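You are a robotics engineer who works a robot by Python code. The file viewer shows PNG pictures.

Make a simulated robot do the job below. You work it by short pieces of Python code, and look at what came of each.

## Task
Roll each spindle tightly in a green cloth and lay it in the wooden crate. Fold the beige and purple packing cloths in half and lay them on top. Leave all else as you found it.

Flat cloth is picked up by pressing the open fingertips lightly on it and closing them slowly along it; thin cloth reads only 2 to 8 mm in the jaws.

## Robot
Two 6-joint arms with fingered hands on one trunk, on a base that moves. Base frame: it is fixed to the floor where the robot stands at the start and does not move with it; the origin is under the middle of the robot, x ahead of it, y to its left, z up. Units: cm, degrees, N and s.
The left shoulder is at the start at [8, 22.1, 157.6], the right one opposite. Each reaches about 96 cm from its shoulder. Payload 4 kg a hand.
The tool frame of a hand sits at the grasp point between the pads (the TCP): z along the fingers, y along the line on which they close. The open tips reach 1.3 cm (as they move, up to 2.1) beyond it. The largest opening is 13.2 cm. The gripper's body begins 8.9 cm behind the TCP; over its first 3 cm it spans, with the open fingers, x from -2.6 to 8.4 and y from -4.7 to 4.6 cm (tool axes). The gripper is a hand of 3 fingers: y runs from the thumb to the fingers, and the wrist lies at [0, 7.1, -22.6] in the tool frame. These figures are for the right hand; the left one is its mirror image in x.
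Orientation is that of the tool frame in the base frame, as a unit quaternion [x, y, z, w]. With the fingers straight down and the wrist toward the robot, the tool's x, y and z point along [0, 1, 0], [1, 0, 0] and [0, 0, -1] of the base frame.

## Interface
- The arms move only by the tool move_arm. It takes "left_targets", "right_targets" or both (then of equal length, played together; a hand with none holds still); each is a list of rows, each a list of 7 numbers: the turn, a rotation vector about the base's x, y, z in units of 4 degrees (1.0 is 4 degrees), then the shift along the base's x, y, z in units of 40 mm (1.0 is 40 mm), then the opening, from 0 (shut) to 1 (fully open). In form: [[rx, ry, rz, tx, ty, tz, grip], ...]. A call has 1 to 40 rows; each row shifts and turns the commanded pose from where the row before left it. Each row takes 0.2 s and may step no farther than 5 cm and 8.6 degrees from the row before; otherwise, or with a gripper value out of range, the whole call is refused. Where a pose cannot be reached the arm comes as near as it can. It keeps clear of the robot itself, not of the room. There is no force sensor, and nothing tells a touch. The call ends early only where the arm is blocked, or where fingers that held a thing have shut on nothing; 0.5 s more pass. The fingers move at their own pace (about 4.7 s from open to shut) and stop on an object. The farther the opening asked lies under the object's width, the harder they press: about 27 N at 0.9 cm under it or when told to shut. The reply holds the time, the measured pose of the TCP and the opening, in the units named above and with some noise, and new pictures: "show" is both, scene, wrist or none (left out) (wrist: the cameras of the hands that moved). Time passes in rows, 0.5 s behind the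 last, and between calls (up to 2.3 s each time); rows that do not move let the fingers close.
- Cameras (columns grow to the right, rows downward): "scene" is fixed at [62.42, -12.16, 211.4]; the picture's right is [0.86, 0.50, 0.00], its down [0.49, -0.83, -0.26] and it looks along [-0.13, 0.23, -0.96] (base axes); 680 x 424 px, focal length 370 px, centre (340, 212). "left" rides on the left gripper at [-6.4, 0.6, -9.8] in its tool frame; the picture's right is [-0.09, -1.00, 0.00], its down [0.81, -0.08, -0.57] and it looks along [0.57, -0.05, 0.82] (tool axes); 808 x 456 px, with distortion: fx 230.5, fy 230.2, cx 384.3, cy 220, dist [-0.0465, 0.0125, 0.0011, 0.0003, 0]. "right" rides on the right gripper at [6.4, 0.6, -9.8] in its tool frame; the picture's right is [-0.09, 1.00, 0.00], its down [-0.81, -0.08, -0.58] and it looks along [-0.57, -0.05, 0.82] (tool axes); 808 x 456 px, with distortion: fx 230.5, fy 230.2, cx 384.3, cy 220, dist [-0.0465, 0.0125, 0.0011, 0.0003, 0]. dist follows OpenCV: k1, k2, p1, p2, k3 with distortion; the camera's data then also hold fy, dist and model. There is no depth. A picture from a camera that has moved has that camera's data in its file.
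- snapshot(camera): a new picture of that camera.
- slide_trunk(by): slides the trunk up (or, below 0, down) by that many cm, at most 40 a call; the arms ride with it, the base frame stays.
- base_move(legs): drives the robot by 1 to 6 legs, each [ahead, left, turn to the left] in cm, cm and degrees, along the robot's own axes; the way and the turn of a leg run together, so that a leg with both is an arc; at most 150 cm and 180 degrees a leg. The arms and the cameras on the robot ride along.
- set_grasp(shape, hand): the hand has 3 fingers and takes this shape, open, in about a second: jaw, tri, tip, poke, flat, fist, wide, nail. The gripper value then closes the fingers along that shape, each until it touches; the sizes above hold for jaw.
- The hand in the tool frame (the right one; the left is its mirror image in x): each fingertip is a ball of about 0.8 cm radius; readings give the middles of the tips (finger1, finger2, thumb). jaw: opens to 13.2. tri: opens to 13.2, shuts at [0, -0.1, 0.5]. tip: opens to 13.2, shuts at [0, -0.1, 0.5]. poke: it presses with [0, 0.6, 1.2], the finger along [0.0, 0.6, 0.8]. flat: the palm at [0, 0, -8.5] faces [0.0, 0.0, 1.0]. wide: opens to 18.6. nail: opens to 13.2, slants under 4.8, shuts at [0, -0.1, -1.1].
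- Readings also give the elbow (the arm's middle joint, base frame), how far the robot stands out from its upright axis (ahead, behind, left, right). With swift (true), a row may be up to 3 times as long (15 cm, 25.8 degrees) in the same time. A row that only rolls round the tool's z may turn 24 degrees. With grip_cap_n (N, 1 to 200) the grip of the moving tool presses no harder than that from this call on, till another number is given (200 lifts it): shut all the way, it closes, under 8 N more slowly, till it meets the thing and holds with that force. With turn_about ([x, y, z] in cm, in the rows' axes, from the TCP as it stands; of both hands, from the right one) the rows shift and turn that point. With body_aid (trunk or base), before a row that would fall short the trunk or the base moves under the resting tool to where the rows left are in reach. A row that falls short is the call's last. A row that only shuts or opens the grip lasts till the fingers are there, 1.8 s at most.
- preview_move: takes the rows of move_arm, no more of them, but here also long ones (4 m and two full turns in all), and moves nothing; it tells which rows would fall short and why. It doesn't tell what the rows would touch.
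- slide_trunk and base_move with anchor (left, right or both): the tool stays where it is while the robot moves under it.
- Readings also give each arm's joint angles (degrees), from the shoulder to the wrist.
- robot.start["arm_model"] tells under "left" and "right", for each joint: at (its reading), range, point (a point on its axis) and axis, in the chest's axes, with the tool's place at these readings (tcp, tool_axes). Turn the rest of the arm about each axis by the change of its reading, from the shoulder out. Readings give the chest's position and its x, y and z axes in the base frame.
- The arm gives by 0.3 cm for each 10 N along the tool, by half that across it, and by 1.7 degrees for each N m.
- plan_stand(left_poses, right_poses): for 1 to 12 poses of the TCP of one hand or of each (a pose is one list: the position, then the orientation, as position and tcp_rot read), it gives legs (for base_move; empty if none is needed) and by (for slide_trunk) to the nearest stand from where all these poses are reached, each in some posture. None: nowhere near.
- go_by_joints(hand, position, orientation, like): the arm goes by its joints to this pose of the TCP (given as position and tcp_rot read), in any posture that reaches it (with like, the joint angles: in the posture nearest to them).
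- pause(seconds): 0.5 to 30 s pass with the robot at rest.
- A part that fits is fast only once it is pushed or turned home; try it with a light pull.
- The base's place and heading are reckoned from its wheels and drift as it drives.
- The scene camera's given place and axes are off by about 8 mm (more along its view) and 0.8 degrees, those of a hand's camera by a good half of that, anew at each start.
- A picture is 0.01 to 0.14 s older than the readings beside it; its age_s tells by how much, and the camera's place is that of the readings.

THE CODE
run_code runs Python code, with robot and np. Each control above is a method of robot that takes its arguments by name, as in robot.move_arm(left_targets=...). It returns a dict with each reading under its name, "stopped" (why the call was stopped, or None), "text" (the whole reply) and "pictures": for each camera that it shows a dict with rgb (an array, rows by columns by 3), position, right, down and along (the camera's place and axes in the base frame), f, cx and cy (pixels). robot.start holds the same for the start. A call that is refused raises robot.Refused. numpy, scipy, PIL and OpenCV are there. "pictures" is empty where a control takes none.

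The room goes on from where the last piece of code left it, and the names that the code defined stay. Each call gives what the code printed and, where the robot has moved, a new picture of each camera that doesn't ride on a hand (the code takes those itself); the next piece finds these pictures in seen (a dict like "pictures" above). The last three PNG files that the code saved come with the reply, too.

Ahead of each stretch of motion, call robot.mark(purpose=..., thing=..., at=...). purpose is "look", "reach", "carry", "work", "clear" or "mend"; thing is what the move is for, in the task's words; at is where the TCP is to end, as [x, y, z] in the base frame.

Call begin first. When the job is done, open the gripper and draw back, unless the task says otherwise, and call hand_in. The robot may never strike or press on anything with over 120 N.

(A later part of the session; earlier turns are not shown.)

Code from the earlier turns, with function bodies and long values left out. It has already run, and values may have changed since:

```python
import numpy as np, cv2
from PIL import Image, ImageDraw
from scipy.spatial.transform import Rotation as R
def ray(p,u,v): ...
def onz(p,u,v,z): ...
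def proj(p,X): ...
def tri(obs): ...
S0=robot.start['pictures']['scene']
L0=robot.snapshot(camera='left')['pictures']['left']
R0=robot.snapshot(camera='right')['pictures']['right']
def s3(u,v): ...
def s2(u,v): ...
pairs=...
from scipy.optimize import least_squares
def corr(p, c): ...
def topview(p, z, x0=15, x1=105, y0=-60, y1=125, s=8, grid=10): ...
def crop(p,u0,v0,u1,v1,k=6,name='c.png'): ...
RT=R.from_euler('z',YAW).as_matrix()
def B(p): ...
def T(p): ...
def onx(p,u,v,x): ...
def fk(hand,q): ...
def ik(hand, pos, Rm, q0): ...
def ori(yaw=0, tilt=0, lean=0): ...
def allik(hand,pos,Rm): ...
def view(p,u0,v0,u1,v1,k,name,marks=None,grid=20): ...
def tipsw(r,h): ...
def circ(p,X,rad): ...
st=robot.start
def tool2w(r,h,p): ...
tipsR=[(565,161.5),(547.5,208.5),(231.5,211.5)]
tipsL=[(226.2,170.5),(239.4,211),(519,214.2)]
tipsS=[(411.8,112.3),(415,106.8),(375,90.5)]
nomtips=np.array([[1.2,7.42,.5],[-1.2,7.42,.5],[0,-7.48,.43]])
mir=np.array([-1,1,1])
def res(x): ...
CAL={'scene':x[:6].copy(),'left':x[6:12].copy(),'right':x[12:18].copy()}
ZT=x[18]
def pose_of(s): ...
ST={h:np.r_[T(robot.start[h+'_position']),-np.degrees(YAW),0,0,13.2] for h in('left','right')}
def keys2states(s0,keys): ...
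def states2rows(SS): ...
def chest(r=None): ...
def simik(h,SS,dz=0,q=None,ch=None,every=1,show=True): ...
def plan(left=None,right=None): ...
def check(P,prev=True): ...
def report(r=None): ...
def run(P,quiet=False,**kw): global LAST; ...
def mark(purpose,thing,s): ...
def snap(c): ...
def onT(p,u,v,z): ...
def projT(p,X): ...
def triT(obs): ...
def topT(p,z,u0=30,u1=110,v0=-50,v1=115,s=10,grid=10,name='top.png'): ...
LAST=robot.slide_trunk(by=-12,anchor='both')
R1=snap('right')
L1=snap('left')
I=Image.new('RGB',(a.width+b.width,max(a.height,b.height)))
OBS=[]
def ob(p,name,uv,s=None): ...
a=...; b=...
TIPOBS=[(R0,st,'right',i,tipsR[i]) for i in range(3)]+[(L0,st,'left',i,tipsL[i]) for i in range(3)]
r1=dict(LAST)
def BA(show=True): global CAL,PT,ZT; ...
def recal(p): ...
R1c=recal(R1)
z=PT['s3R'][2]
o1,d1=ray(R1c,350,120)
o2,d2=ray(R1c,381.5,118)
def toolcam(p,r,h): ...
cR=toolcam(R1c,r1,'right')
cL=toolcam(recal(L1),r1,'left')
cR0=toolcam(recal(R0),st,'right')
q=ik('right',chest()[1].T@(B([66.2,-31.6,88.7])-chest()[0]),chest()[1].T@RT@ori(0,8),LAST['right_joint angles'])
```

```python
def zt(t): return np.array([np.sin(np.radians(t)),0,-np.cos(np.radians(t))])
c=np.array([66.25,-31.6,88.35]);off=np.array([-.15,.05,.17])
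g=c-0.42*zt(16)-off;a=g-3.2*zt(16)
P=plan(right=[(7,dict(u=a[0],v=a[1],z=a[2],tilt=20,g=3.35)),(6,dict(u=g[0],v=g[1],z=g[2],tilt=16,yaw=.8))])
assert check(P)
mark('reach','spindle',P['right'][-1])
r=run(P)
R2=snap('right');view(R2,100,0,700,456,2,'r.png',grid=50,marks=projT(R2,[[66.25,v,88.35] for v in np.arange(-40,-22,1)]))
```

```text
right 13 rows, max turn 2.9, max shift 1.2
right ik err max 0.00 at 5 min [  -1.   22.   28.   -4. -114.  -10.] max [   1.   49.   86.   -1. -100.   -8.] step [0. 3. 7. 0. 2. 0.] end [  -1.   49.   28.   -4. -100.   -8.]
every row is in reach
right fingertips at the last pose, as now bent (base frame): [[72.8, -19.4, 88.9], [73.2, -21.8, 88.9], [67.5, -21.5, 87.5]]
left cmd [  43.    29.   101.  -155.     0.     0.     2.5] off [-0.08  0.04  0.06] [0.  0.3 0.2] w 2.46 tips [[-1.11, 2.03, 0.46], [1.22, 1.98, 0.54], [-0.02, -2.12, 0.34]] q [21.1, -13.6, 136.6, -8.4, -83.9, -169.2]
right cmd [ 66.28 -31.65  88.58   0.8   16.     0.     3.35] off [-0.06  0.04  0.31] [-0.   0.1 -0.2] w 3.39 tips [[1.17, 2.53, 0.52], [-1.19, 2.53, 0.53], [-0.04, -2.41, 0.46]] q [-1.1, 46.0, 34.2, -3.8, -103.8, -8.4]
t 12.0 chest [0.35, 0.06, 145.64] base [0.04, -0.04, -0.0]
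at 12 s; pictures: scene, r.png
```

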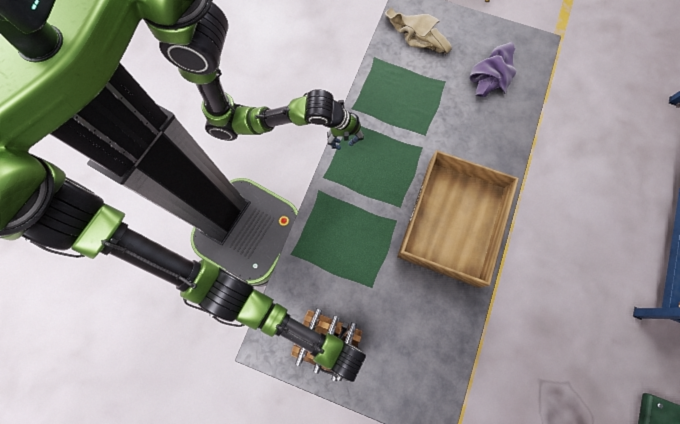

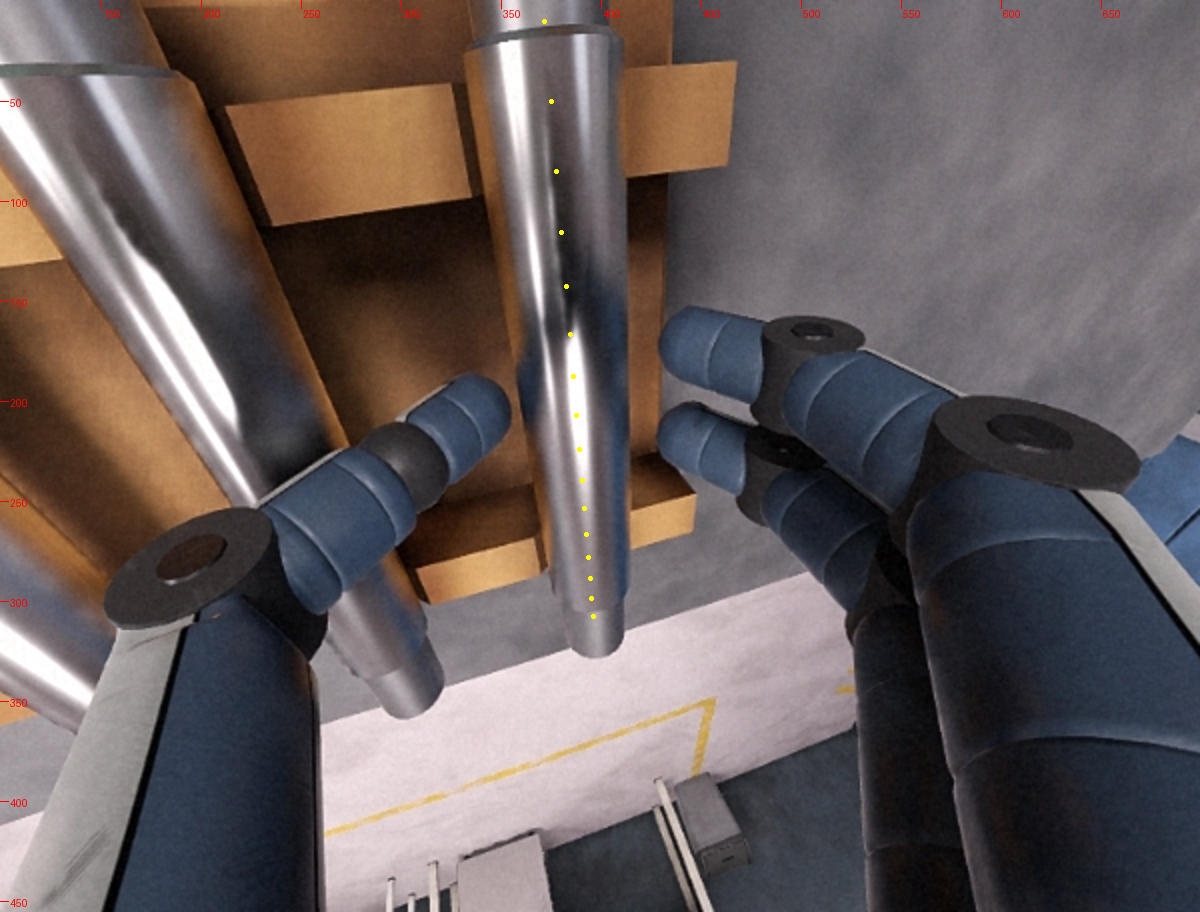

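```python
def s2o(u,v,u0=100): a=s2(u,v);return (a[0]+u0,a[1])
for nm,uv in[('k1',(737,61)),('k2',(728,165)),('k3',(696,493)),('k4',(693,531))]: ob(R2,nm,s2o(*uv))
ob(R2,'s3R',s2o(597,632),2.5)
ob(R1,'k5',s2(671,97));ob(R2,'k5',s2o(452,84));ob(R1,'k6',s2(568,106));ob(R2,'k6',s2o(226,106));ob(R1,'k7',s2(583,168));ob(R2,'k7',s2o(273,226))
BA()
def fitcyl(obs,x0,rad=None):
    def f(x):
        r=[]
        for p,u,v in obs:
            o,d=ray(recal(p),u,v);o=T(o);d=T(d);a=np.array([x[2],1,x[3]]);n=np.cross(d,a);n/=np.linalg.norm(n)
            r.append(abs((np.array([x[0],x0[1],x[1]])-o)@n)-x[4])
        r+=[x[2]*.3,x[3]*5]
        if rad: r.append((x[4]-rad)*10)
        return r
    o=least_squares(f,[x0[0],x0[2],0,0,1.2]);return o.x.round(3),o.fun.round(2)
print(fitcyl([(R1,338.8,44),(R1,374,40),(R1,364,205),(R1,389.5,203),(R1,350.5,120),(R1,381.5,118)]+[(R2,*s2o(*a)) for a in[(467,60),(624,45),(627,300),(504,300),(630,560),(551,570)]],[66.25,-31.6,88.35]))
```

```text
cost 25.802341462340937 160
cs [-0.28  0.22  0.13  0.79 -0.21  0.3 ] [0.18 0.24 0.11 0.53 0.43 0.29]
cl [ 0.06  0.26 -0.    0.2   0.16  0.35] [0.12 0.14 0.09 0.09 0.11 0.11]
cr [-0.07  0.31 -0.07 -0.4   0.2   1.72] [0.15 0.3  0.25 0.11 0.1  0.13]
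z off [85.11  0.12  0.13] [0.18 0.08 0.12]
crtl [72.25 40.73 94.62]; crtr [72.01  3.36 95.15]; k1 [ 69.61 -25.64  88.17]; k2 [ 69.66 -27.24  88.13]; k3 [ 69.64 -35.53  88.22]; k4 [ 69.72 -37.21  88.16]; k5 [ 64.76 -25.7   88.18]; k6 [ 61.58 -25.7   88.15]; k7 [ 61.56 -27.29  88.09]; s1L [ 54.02 -22.53  88.35]; s1R [ 54.3  -40.78  88.3 ]; s2L [ 59.98 -22.57  88.42]; s2R [ 60.37 -40.66  88.25]; s3L [ 66.06 -22.47  88.52]; s3R [ 66.41 -40.59  88.3 ]; t_c1fl [68.07 14.96 85.11]; t_c1fr [68.04 -9.78 85.11]; t_c2fl [67.84 45.01 85.11]; t_c2nl [37.85 45.53 85.11]; t_c3fl [67.76 74.57 85.11]; t_c3fr [67.53 49.74 85.11]; t_c3nl [37.89 74.95 85.11]; t_c3nr [37.64 50.31 85.11]; t_crnl [72.02 40.69 85.11]; t_crnr [72.47  3.04 85.11]; 
[]
(array([66.243, 88.324, -0.006,  0.003,  1.164]), array([-0.05, -0.04,  0.03, -0.01, -0.01, -0.02,  0.01,  0.02,  0.01,  0.04,  0.03, -0.02, -0.  ,  0.02]))
at 12 s; pictures: none, as the robot has not moved
```

```python
s=ST['right']
P=plan(right=[(2,dict(u=s[0]-.08,z=s[2]-.2,g=2.7)),(3,dict(g=1.3)),(2,{})])
r=run(P)
P=plan(right=[(6,dict(u=64.5,z=93.5,tilt=25,yaw=3)),(12,dict(u=58,v=-19,z=95,yaw=80,tilt=21)),(11,dict(u=48,v=-1.5,z=93.5,yaw=160,tilt=4)),(7,dict(u=45.8,v=2.7,z=89,yaw=180,tilt=0))])
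ok=check(P)
```

```text
left cmd [  43.    29.   101.  -155.     0.     0.     2.5] off [-0.09  0.03  0.08] [0.  0.3 0.2] w 2.46 tips [[-1.11, 2.03, 0.46], [1.22, 1.98, 0.54], [-0.02, -2.12, 0.34]] q [21.1, -13.6, 136.6, -8.4, -83.9, -169.2]
right cmd [ 66.2  -31.65  88.38   0.8   16.     0.     1.3 ] off [-0.16 -0.01  0.16] [-0.  -0.  -0.2] w 2.57 tips [[1.18, 1.86, 0.44], [-1.1, 1.84, 0.39], [-0.02, -1.59, 0.05]] q [-1.1, 45.6, 34.3, -3.8, -103.4, -8.4]
t 13.8 chest [0.33, 0.05, 145.64] base [0.04, -0.04, -0.0]
right 36 rows, max turn 8.6, max shift 2.2
right ik err max 0.00 at 7 min [ -46.    7.   28.  -46. -114. -141.] max [ -1.  48.  99.  -4. -69.  -8.] step [2. 4. 9. 4. 3. 6.] end [ -46.    7.   93.  -24.  -69. -141.]
every row is in reach
right fingertips at the last pose, as now bent (base frame): [[42.9, 8.2, 88.7], [42.6, 10.6, 88.7], [46.2, 9.9, 89.0]]
at 14 s; pictures: scene
```

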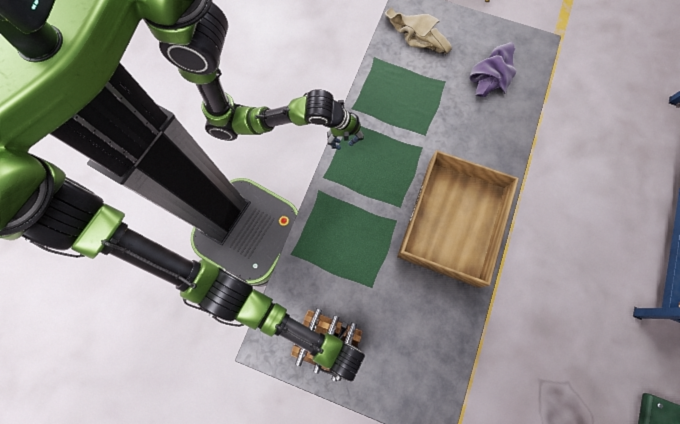

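```python
R3=snap('right');r=robot.snapshot(camera='right');print({k:r[k] for k in r if k.startswith('right')})
view(R3,230,100,560,340,4,'r.png',grid=50,marks=np.vstack([circ(R3,X,.8) for X in tipsw(LAST,'right')]))
```

```text
{}
at 14 s; pictures: r.png
```

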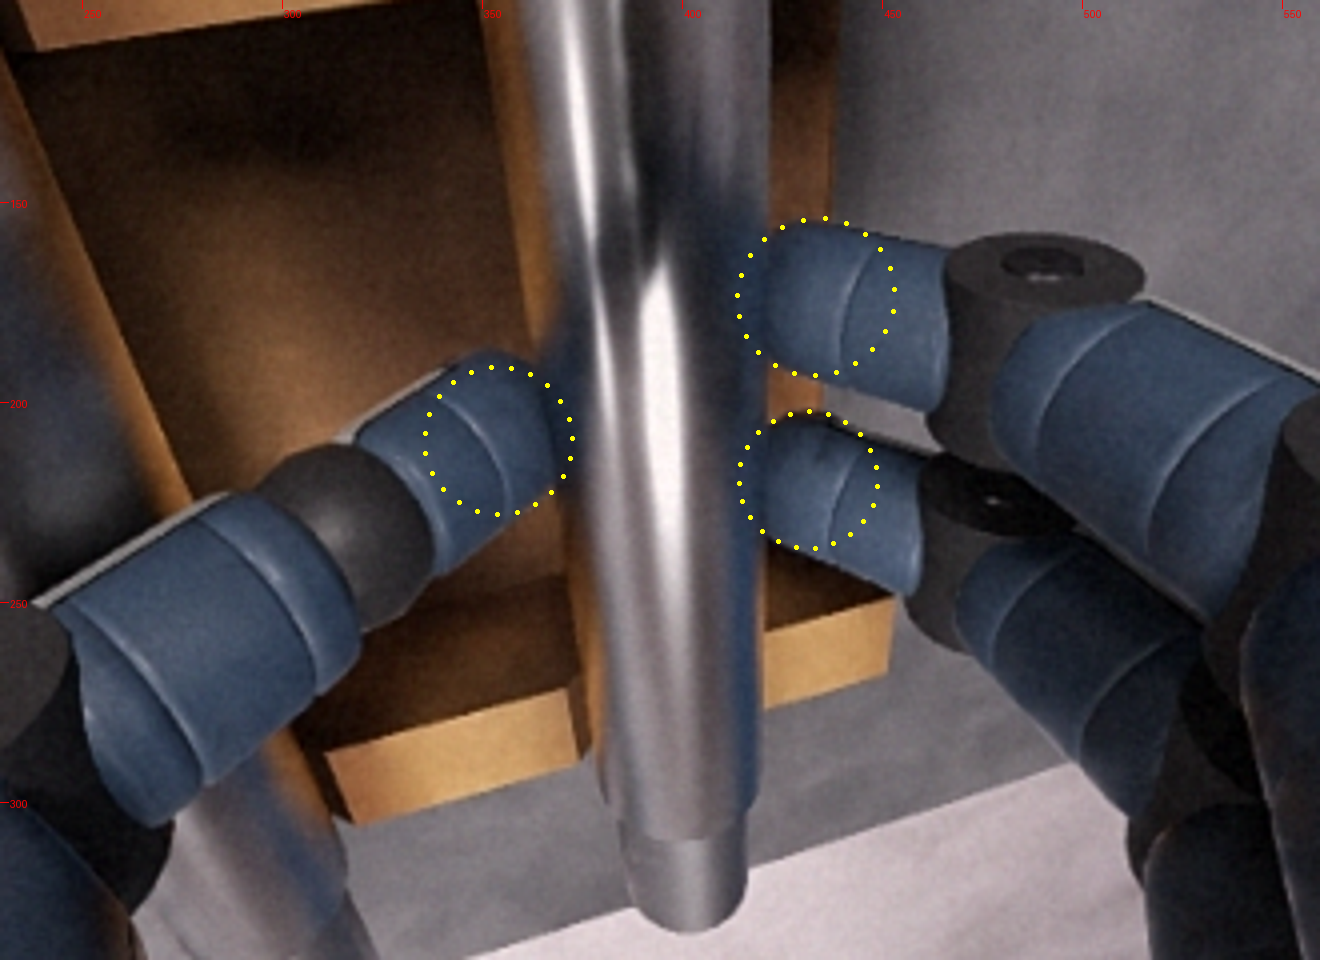

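```python
P=plan(right=[(6,dict(u=64.5,z=93.5,tilt=25,yaw=3)),(12,dict(u=58,v=-19,z=95,yaw=78,tilt=22)),(12,dict(u=48,v=-1.5,z=93.5,yaw=160,tilt=4)),(7,dict(u=45.8,v=2.7,z=89,yaw=180,tilt=0))])
assert check(P,prev=False)
mark('carry','spindle onto green cloth',[45.8,2.7,86.8])
r=run(P)
R4=snap('right');L4=snap('left');S4=snap('scene')
view(R4,0,0,808,456,2,'r.png',grid=50);view(L4,0,0,808,456,2,'l.png',grid=50)
```

```text
right 37 rows, max turn 8.1, max shift 2.0
right ik err max 0.00 at 7 min [ -46.    7.   28.  -46. -114. -141.] max [ -1.  48.  99.  -4. -69.  -8.] step [2. 4. 9. 4. 3. 6.] end [ -46.    7.   93.  -24.  -69. -141.]
left cmd [  43.    29.   101.  -155.     0.     0.     2.5] off [-0.05  0.1   0.04] [-0.   0.3  0.2] w 2.46 tips [[-1.11, 2.03, 0.46], [1.22, 1.98, 0.54], [-0.02, -2.12, 0.34]] q [21.0, -13.5, 136.5, -8.4, -83.9, -169.1]
right cmd [ 45.8   2.7  89.  180.    0.    0.    1.3] off [-0.13  0.07  0.14] [ 0.   0.  -0.1] w 2.5 tips [[1.26, 1.76, 0.44], [-1.11, 1.8, 0.32], [0.04, -1.73, 0.17]] q [-46.1, 6.9, 94.3, -24.7, -69.3, -140.5]
t 21.6 chest [0.26, 0.15, 145.63] base [0.04, -0.04, -0.0]
at 22 s; pictures: scene, r.png, l.png
```

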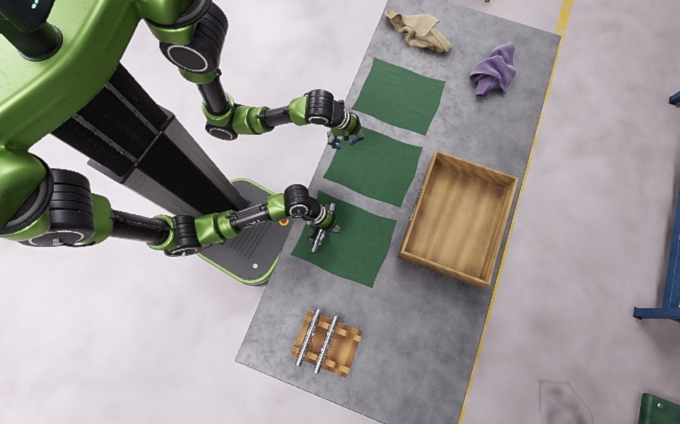

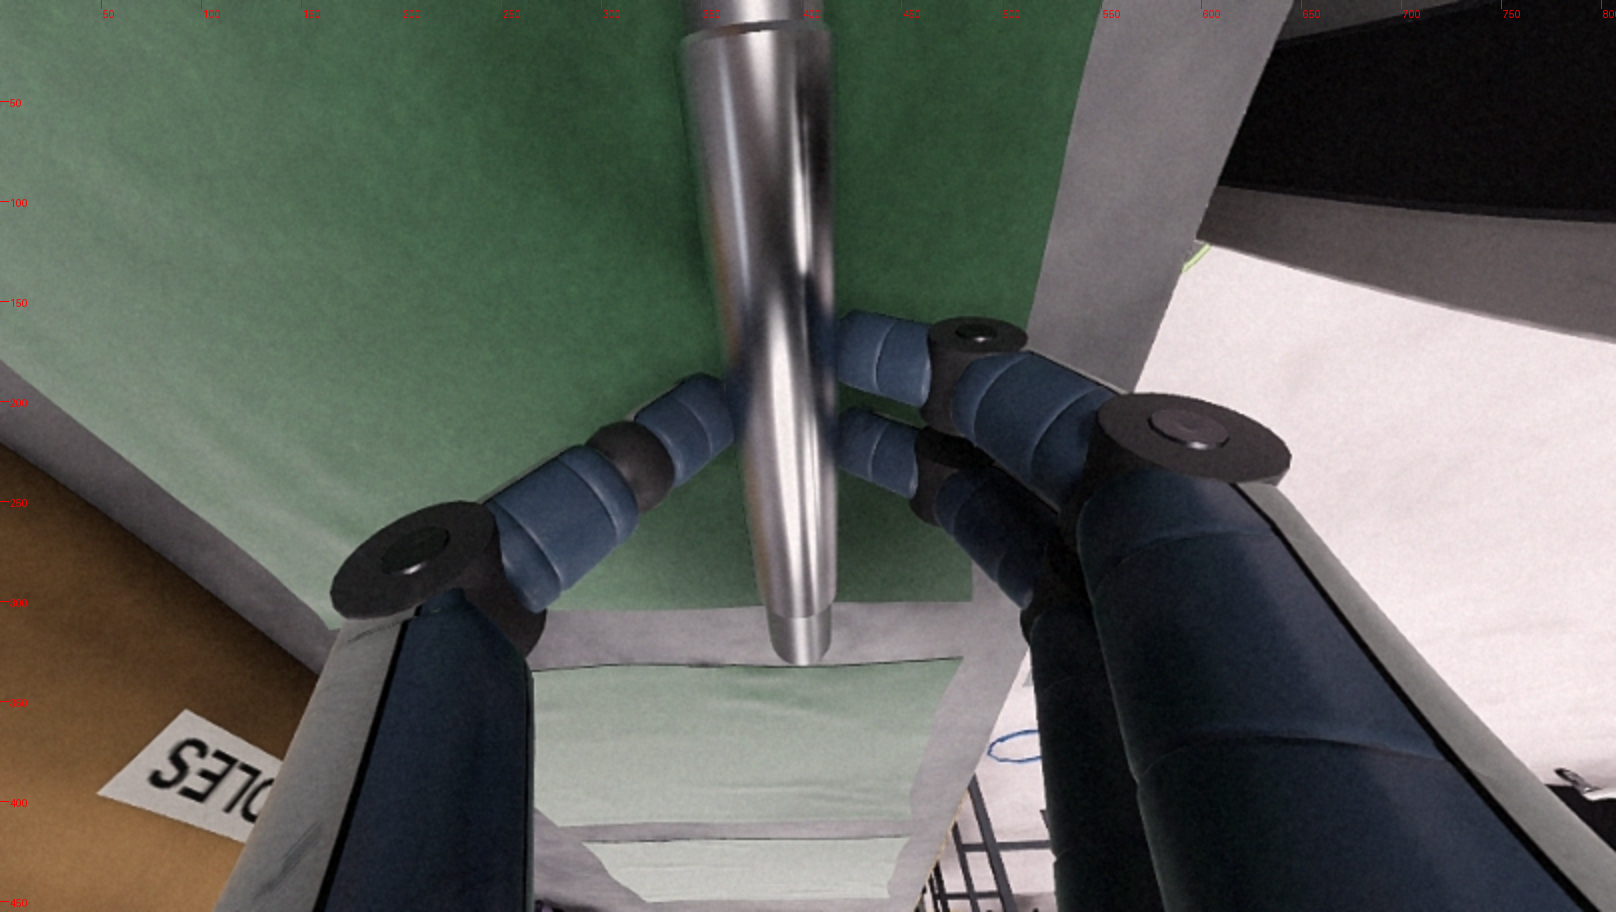

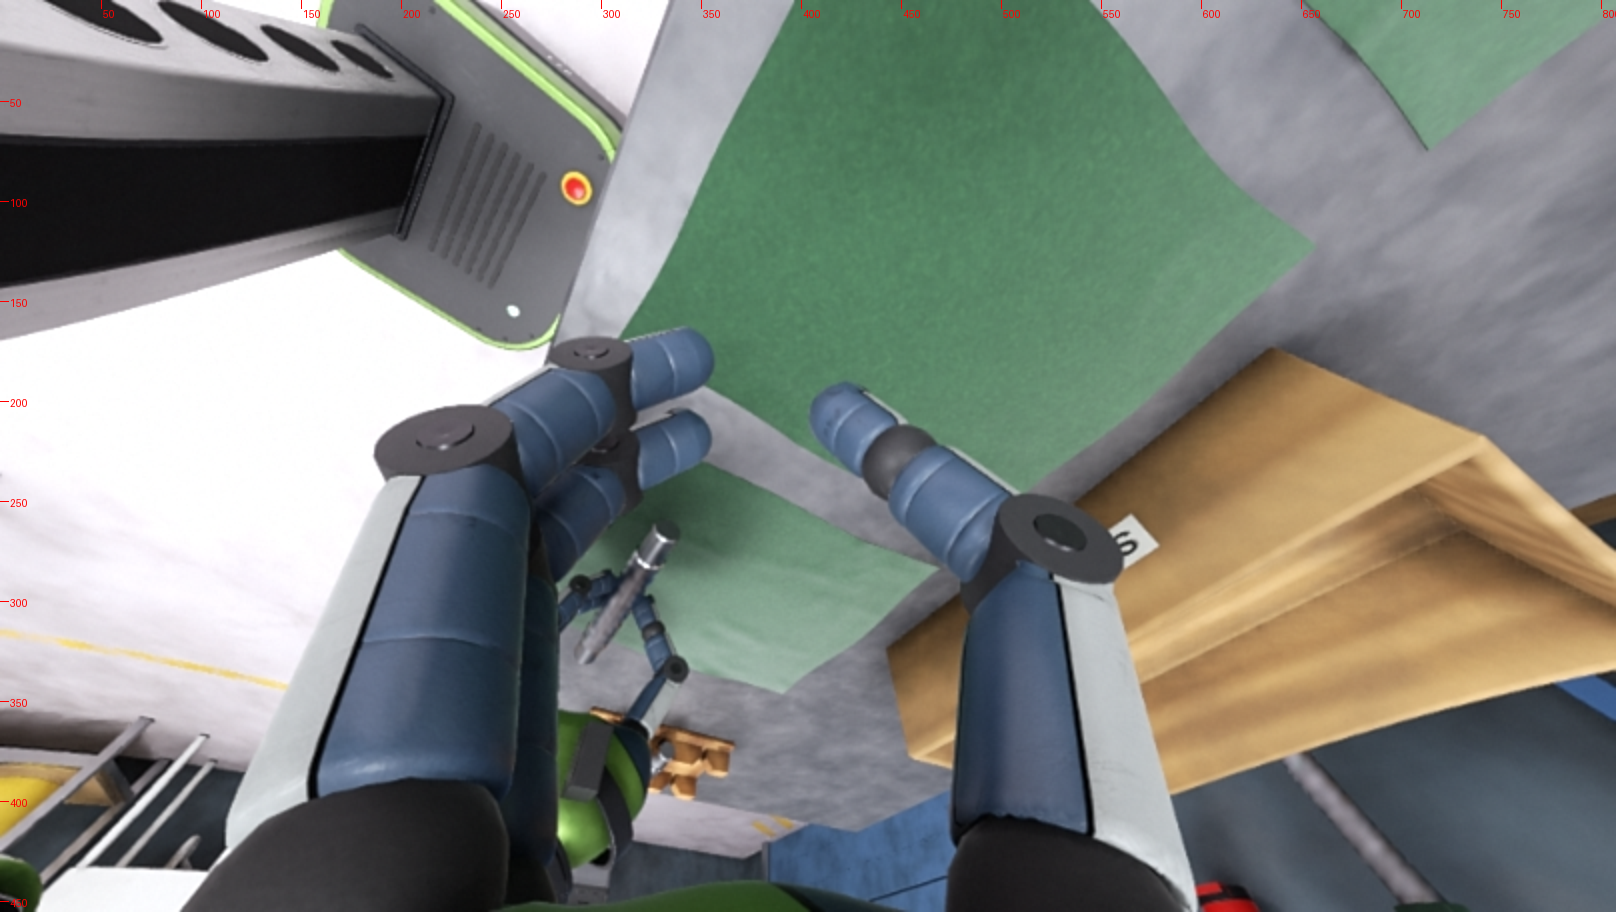

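```python
ob(R4,'t_c1nl',s2(972,601));ob(S0,'t_c1nl',s3(955,570));ob(R4,'t_c2nr',s2(962,657));ob(S0,'t_c2nr',s3(970,532))
ob(R4,'t_c2nl',s2(909,818));ob(R4,'t_c3nr',s2(914,836));ob(R4,'t_c3nl',s2(890,897));ob(R4,'t_c3fr',s2(582,842));ob(R4,'t_c1fl',s2(325,629),1.5)
BA()
R4=recal(R4);S0c=recal(S0)
print([onT(R4,*s2(u,v),ZT+.1).round(2) for u,v in[(1095,0),(1062,150),(1030,300)]])
print('table edge',[onT(R4,*s2(u,v),ZT).round(2) for u,v in[(1290,0),(1197,240),(1135,390),(1030,650),(920,905)]])
topT(S0c,ZT,u0=32,u1=74,v0=-15,v1=80,s=20,grid=5)
```

```text
cost 33.776513699285076 178
cs [-0.27  0.21  0.12  0.8  -0.19  0.18] [0.18 0.23 0.11 0.52 0.42 0.26]
cl [ 0.04  0.28 -0.01  0.19  0.19  0.3 ] [0.12 0.14 0.09 0.09 0.1  0.1 ]
cr [-0.13  0.47 -0.03 -0.41  0.23  1.73] [0.1  0.19 0.14 0.09 0.08 0.11]
z off [85.18  0.11  0.09] [0.13 0.07 0.11]
crtl [72.26 40.74 94.68]; crtr [72.04  3.34 95.21]; k1 [ 69.61 -25.68  88.21]; k2 [ 69.68 -27.27  88.15]; k3 [ 69.67 -35.58  88.25]; k4 [ 69.75 -37.25  88.19]; k5 [ 64.76 -25.74  88.25]; k6 [ 61.6  -25.74  88.19]; k7 [ 61.58 -27.32  88.13]; s1L [ 54.04 -22.57  88.41]; s1R [ 54.32 -40.82  88.36]; s2L [ 60.01 -22.6   88.48]; s2R [ 60.39 -40.7   88.31]; s3L [ 66.09 -22.5   88.58]; s3R [ 66.43 -40.63  88.34]; t_c1fl [68.22 14.91 85.18]; t_c1fr [68.06 -9.81 85.18]; t_c1nl [38.2  15.61 85.18]; t_c2fl [67.83 45.01 85.18]; t_c2nl [37.92 45.51 85.18]; t_c2nr [37.91 20.45 85.18]; t_c3fl [67.75 74.58 85.18]; t_c3fr [67.53 49.74 85.18]; t_c3nl [37.86 74.96 85.18]; t_c3nr [37.59 50.32 85.18]; t_crnl [72.01 40.7  85.18]; t_crnr [72.49  3.03 85.18]; 
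[('t_c3nr', 'scene', [-2.1, 0.0]), ('t_c2nl', 'right', [2.1, 0.4])]
[array([38.9 , -4.05, 85.28]), array([38.89, -1.45, 85.28]), array([38.86,  2.1 , 85.28])]
table edge [array([34.93, -3.7 , 85.18]), array([34.74,  0.86, 85.18]), array([34.78,  5.31, 85.18]), array([34.54, 20.11, 85.18]), array([33.6 , 80.41, 85.18])]
at 22 s; pictures: top.png
```

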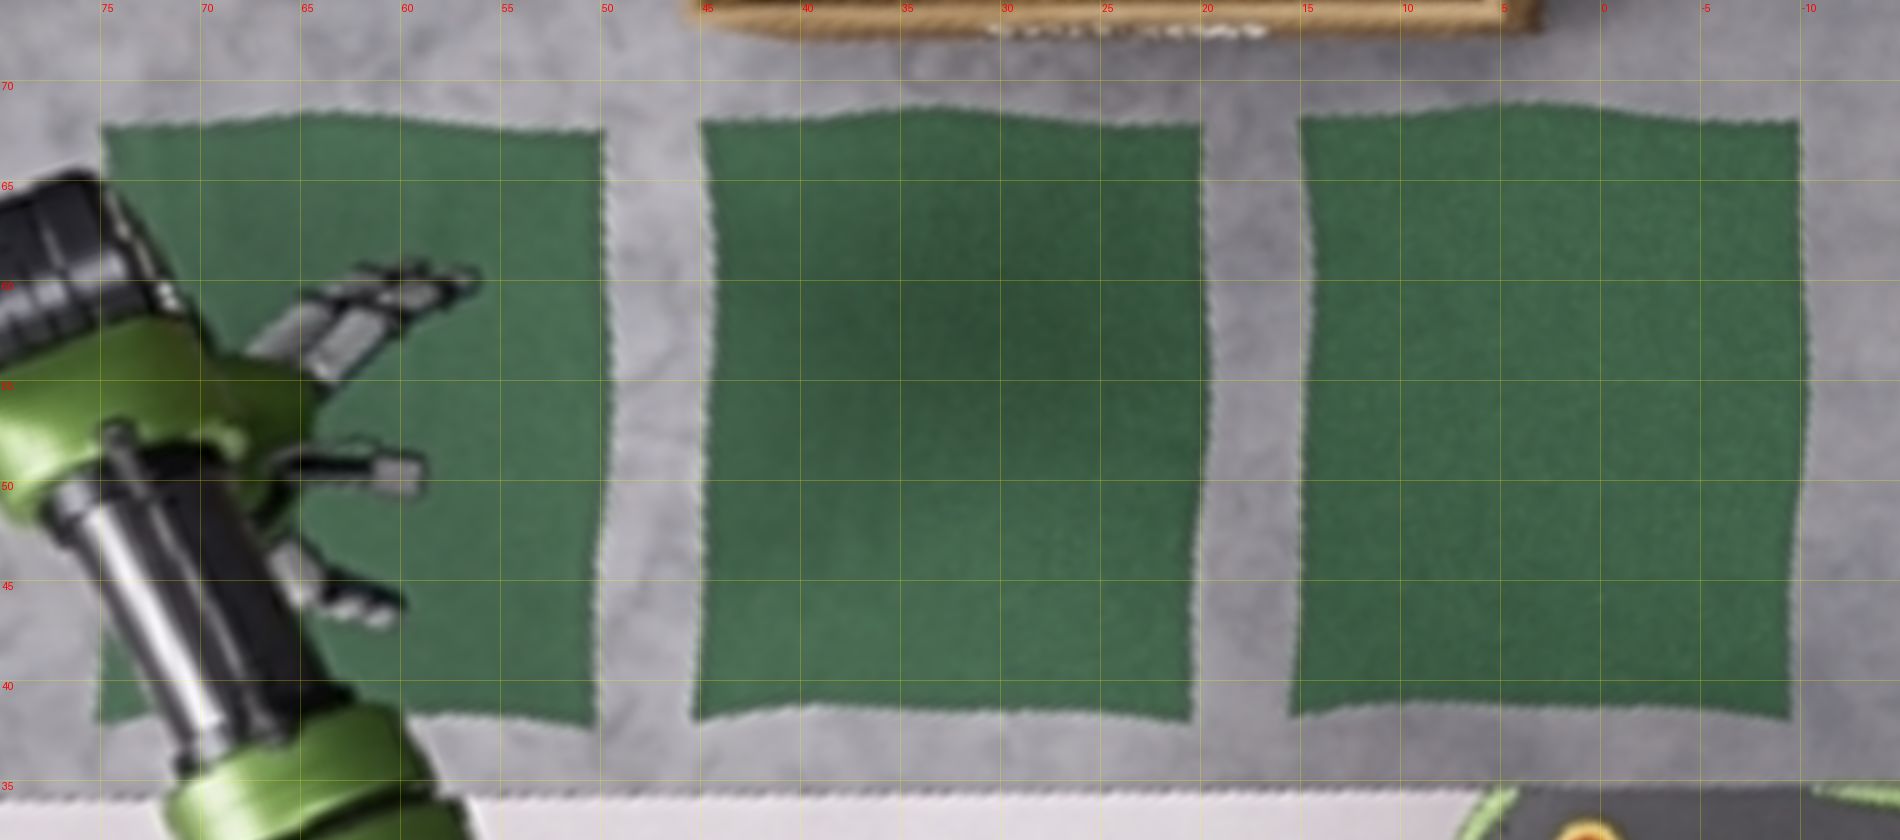

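```python
P=plan(right=[(7,dict(u=46.75,v=2.7,z=86.55)),(1,{})])
r=run(P)
mark('clear','spindle',[46.7,2.7,89.5])
P=plan(right=[(4,dict(g=3.6)),(1,{})])
r=run(P)
R5=snap('right')
view(R5,0,0,808,456,2,'r.png',grid=50)
PP=plan(right=[(5,dict(z=89.6,g=3.4)),(8,dict(u=41.3,v=2.9-6.2,z=88.0,tilt=-2,g=2.4))],
       left=[(8,dict(u=41.8,v=15,z=93,yaw=-174,g=2.4)),(6,dict(u=41.3,v=2.9+6.2,z=88.0,yaw=-180,tilt=-2))])
check(PP)
```

```text
left cmd [  43.    29.   101.  -155.     0.     0.     2.5] off [-0.05  0.09  0.04] [-0.   0.3  0.2] w 2.46 tips [[-1.11, 2.03, 0.46], [1.22, 1.98, 0.54], [-0.02, -2.12, 0.34]] q [21.0, -13.5, 136.5, -8.4, -83.9, -169.2]
right cmd [ 46.75   2.7   86.55 180.     0.     0.     1.3 ] off [-0.22  0.02  0.13] [ 0.   0.  -0.1] w 2.46 tips [[1.26, 1.76, 0.44], [-1.18, 1.7, 0.41], [-0.03, -1.78, 0.34]] q [-45.4, 7.8, 89.1, -25.1, -65.1, -139.2]
t 23.4 chest [0.27, 0.14, 145.63] base [0.04, -0.04, -0.0]
left cmd [  43.    29.   101.  -155.     0.     0.     2.5] off [-0.07  0.09  0.04] [0.  0.3 0.2] w 2.46 tips [[-1.11, 2.03, 0.46], [1.22, 1.98, 0.54], [-0.02, -2.12, 0.34]] q [21.0, -13.5, 136.4, -8.4, -83.9, -169.1]
right cmd [ 46.75   2.7   86.55 180.     0.     0.     3.6 ] off [-0.2   0.04  0.15] [-0.  -0.2 -0.1] w 3.67 tips [[1.19, 2.62, 0.49], [-1.18, 2.58, 0.52], [0.05, -2.75, 0.34]] q [-45.4, 7.8, 89.0, -25.1, -65.0, -139.2]
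t 25.1 chest [0.21, 0.13, 145.64] base [0.04, -0.04, -0.0]
left 14 rows, max turn 3.3, max shift 2.7
left ik err max 0.00 at 13 min [ -17.  -20.  117.  -17.  -84. -169.] max [  21.  -13.  136.   -9.  -66. -152.] step [5. 1. 2. 1. 2. 2.] end [ -17.  -18.  117.  -17.  -66. -152.]
right 14 rows, max turn 0.4, max shift 1.5
right ik err max 0.00 at 13 min [ -45.   -3.   88.  -25.  -69. -145.] max [ -41.    9.  103.  -21.  -64. -140.] step [1. 2. 2. 1. 1. 1.] end [ -41.   -3.  103.  -21.  -69. -145.]
every row is in reach
left fingertips at the last pose, as now bent (base frame): [[37.1, 16.2, 87.7], [37.5, 13.8, 87.7], [41.4, 15.6, 87.6]]
right fingertips at the last pose, as now bent (base frame): [[38.7, 1.5, 87.7], [38.3, 3.9, 87.7], [43.8, 3.5, 87.7]]
at 25 s; pictures: scene, r.png
```

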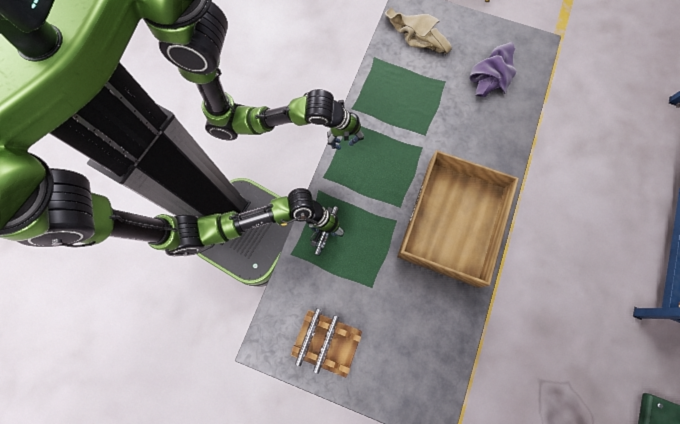

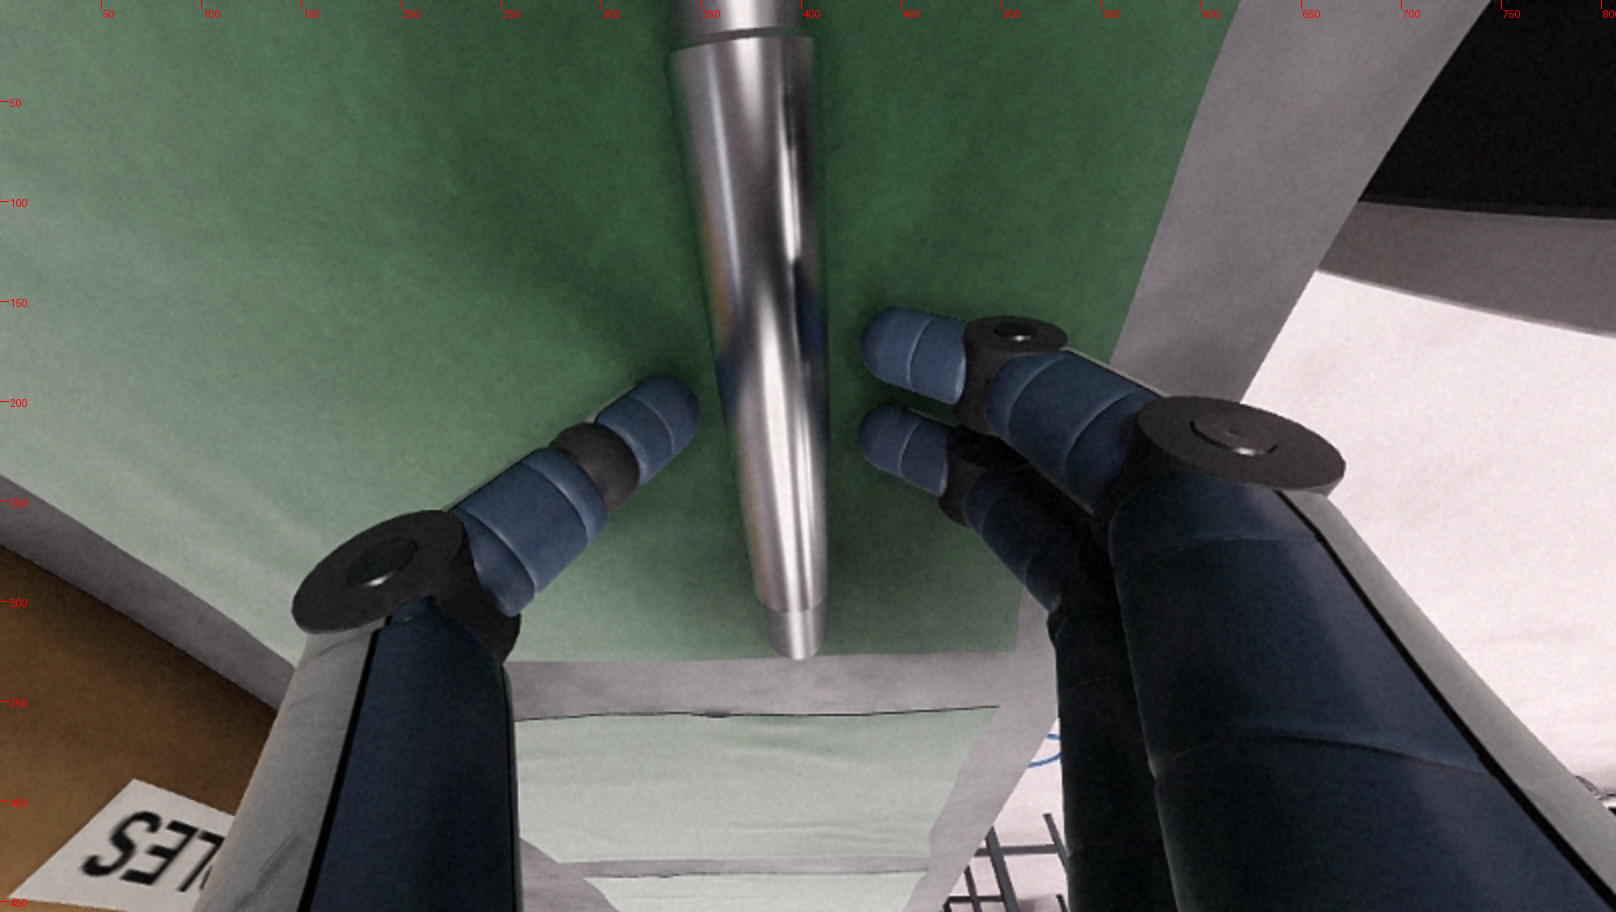

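```python
PP=plan(right=[(5,dict(z=89.5,g=3.3)),(6,dict(u=42.3,v=-2.0,z=89.2,tilt=-1,g=2.4)),(5,dict(u=41.85,v=2.9-6.2,z=87.2,tilt=-2))],
       left=[(9,dict(u=42.0,v=15,z=93,yaw=-174,g=2.4)),(7,dict(u=41.85,v=2.9+6.2,z=87.2,yaw=-180,tilt=-2))])
assert check(PP,prev=False)
mark('reach','green cloth',[41.85,-3.3,86.3])
r=run(PP)
def both(k=2,box=(0,0,808,456),grid=50):
    global RR,LL,SS_
    RR=snap('right');LL=snap('left');SS_=snap('scene')
    view(RR,*box,k,'r.png',grid=grid);view(LL,*box,k,'l.png',grid=grid)
both()
```

```text
left 16 rows, max turn 2.9, max shift 2.4
left ik err max 0.00 at 15 min [ -17.  -20.  115.  -17.  -84. -169.] max [  21.  -13.  136.   -9.  -64. -152.] step [4. 1. 2. 1. 2. 2.] end [ -17.  -17.  115.  -17.  -64. -152.]
right 16 rows, max turn 0.3, max shift 1.5
right ik err max 0.00 at 11 min [ -45.   -2.   88.  -25.  -70. -145.] max [ -41.    9.  103.  -21.  -64. -140.] step [1. 2. 2. 0. 1. 1.] end [ -41.   -2.  101.  -21.  -67. -145.]
left cmd [  41.85    9.1    87.2  -180.     -2.      0.      2.4 ] off [-0.1  -0.    0.07] [0.1 0.  0.1] w 2.46 tips [[-1.11, 2.03, 0.46], [1.22, 1.98, 0.54], [-0.02, -2.12, 0.34]] q [-16.8, -17.6, 116.2, -17.3, -64.5, -151.6]
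right cmd [ 41.85  -3.3   87.2  180.    -2.     0.     2.4 ] off [-0.21 -0.04  0.21] [-0.2 -0.  -0.1] w 2.38 tips [[1.12, 2.14, 0.52], [-1.15, 1.99, 0.48], [-0.01, -2.09, 0.41]] q [-41.6, -2.4, 102.5, -21.3, -68.2, -144.9]
t 28.8 chest [0.17, 0.05, 145.64] base [0.04, -0.04, -0.0]
at 29 s; pictures: scene, r.png, l.png
```

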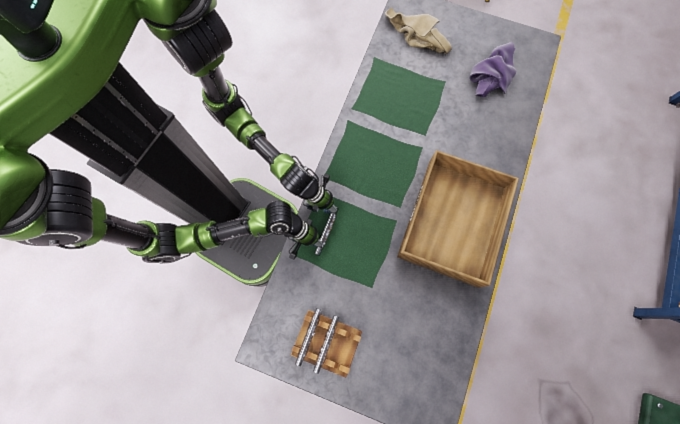

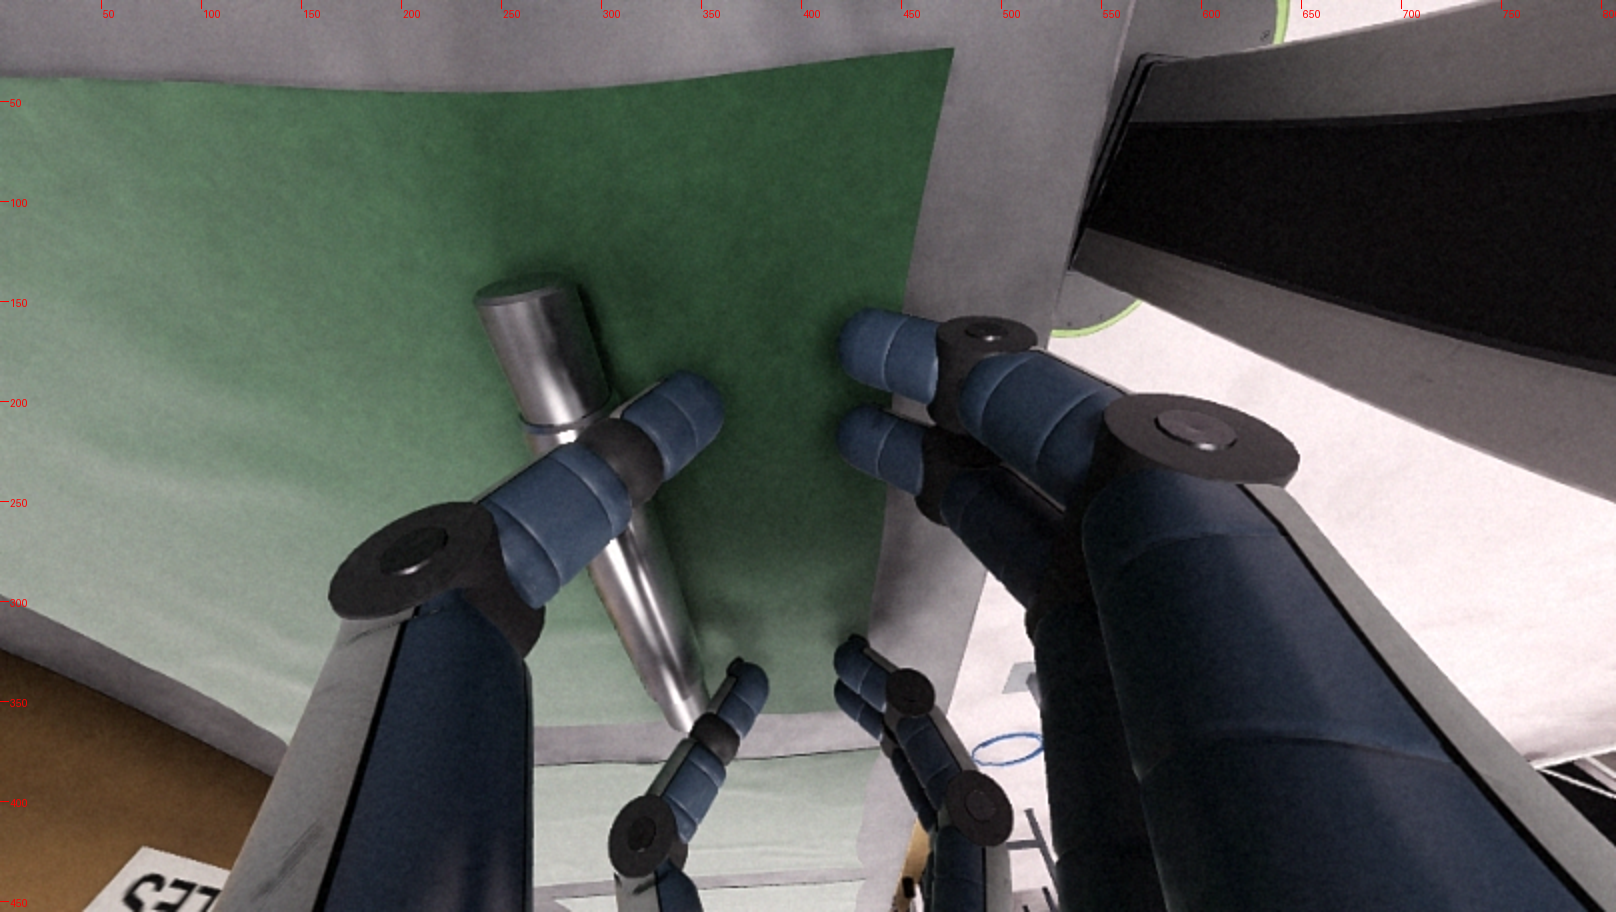

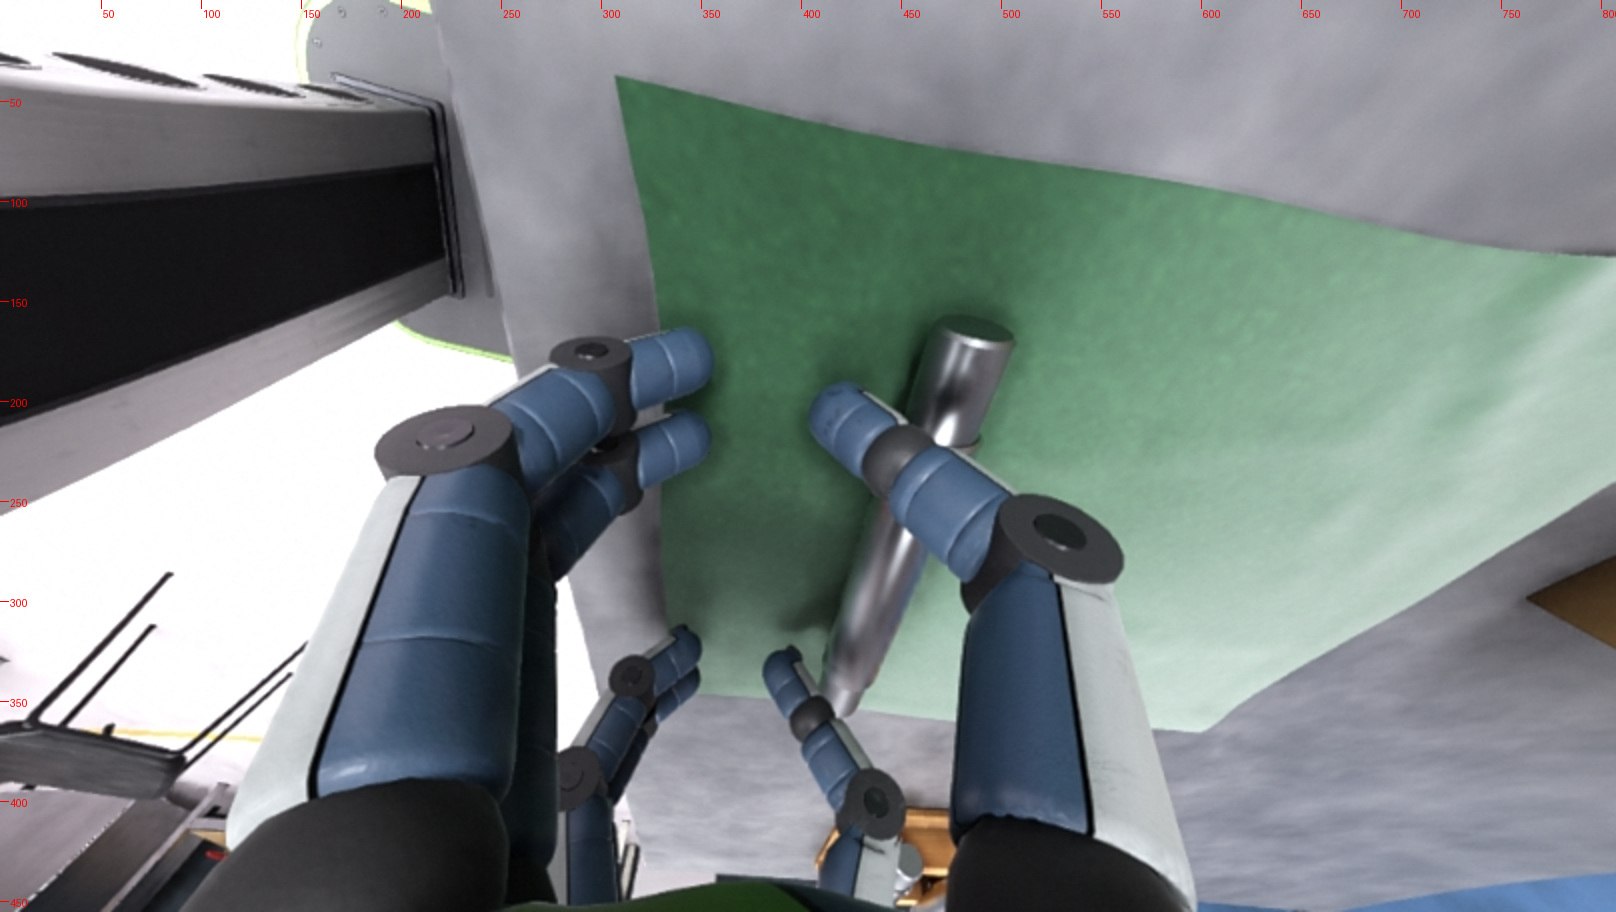

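```python
R6,L6=RR,LL
ob(R6,'t_c1nr',s2(954,48));ob(S0,'t_c1nr',s3(873,762));ob(L6,'t_c1nl',s2(615,75));ob(L6,'t_c1fr',s2(1203,731),1.3);ob(R5,'t_c1nl',s2(1016,651));ob(R5,'t_c2nr',s2(999,706))
BA()
R6=recal(R6);L6=recal(L6)
print([onT(R6,*s2(u,v),ZT).round(2) for u,v in[(920,200),(905,300),(884,520),(872,620)]],[onT(L6,*s2(u,v),ZT).round(2) for u,v in[(653,270),(660,500),(666,610)]])
print(triT([(R6,*s2(525,288)),(L6,*s2(838,700))]),triT([(L6,*s2(974,330)),(R6,*s2(690,712))]))
```

```text
cost 34.55868855445823 190
cs [-0.28  0.19  0.12  0.83 -0.2   0.08] [0.18 0.23 0.1  0.52 0.42 0.23]
cl [ 0.05  0.25 -0.    0.21  0.2   0.29] [0.11 0.12 0.09 0.07 0.09 0.1 ]
cr [-0.14  0.48 -0.03 -0.41  0.25  1.75] [0.09 0.17 0.14 0.08 0.07 0.1 ]
z off [85.19  0.09  0.09] [0.12 0.06 0.11]
crtl [72.26 40.73 94.69]; crtr [72.05  3.32 95.21]; k1 [ 69.61 -25.71  88.21]; k2 [ 69.68 -27.31  88.14]; k3 [ 69.68 -35.62  88.24]; k4 [ 69.76 -37.3   88.18]; k5 [ 64.76 -25.77  88.25]; k6 [ 61.6  -25.78  88.19]; k7 [ 61.58 -27.36  88.12]; s1L [ 54.04 -22.61  88.41]; s1R [ 54.31 -40.88  88.36]; s2L [ 60.01 -22.65  88.48]; s2R [ 60.39 -40.76  88.3 ]; s3L [ 66.09 -22.54  88.58]; s3R [ 66.44 -40.69  88.33]; t_c1fl [68.21 14.91 85.19]; t_c1fr [68.05 -9.84 85.19]; t_c1nl [38.19 15.63 85.19]; t_c1nr [38.04 -9.44 85.19]; t_c2fl [67.83 45.01 85.19]; t_c2nl [37.9  45.52 85.19]; t_c2nr [37.9  20.41 85.19]; t_c3fl [67.75 74.57 85.19]; t_c3fr [67.52 49.73 85.19]; t_c3nl [37.86 74.96 85.19]; t_c3nr [37.58 50.32 85.19]; t_crnl [72.01 40.69 85.19]; t_crnr [72.49  3.01 85.19]; 
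[('t_c3nr', 'scene', [-2.0, -0.0]), ('t_c2nl', 'right', [2.2, 0.4])]
[array([38.45, -6.92, 85.19]), array([38.62, -4.77, 85.19]), array([38.74,  2.46, 85.19]), array([38.89,  7.98, 85.19])] [array([38.82, 11.73, 85.19]), array([38.71,  3.97, 85.19]), array([38.69, -2.38, 85.19])]
(array([46.68, -6.28, 86.5 ]), [0.02, 0.02]) (array([46.67, 11.51, 86.47]), [0.04, 0.04])
at 29 s; pictures: none, as the robot has not moved
```

```python
P=plan(right=[(4,dict(u=41.8,z=86.08))],left=[(4,dict(u=41.8,z=86.2))])
r=run(P)
```

```text
left cmd [  41.8    9.1   86.2 -180.    -2.     0.     2.4] off [-0.05 -0.03  0.3 ] [ 0.1 -0.3  0.2] w 2.5 tips [[-1.11, 2.03, 0.46], [1.22, 1.98, 0.54], [-0.02, -2.12, 0.34]] q [-16.9, -17.7, 114.9, -17.7, -62.9, -150.9]
right cmd [ 41.8   -3.3   86.08 180.    -2.     0.     2.4 ] off [-0.2   0.05  0.42] [-0.2 -0.4 -0.1] w 2.5 tips [[1.12, 2.14, 0.52], [-1.15, 1.99, 0.48], [-0.01, -2.09, 0.41]] q [-41.9, -2.6, 101.0, -21.9, -66.6, -143.9]
t 30.2 chest [0.1, 0.03, 145.65] base [0.04, -0.04, -0.0]
at 30 s; pictures: scene
```

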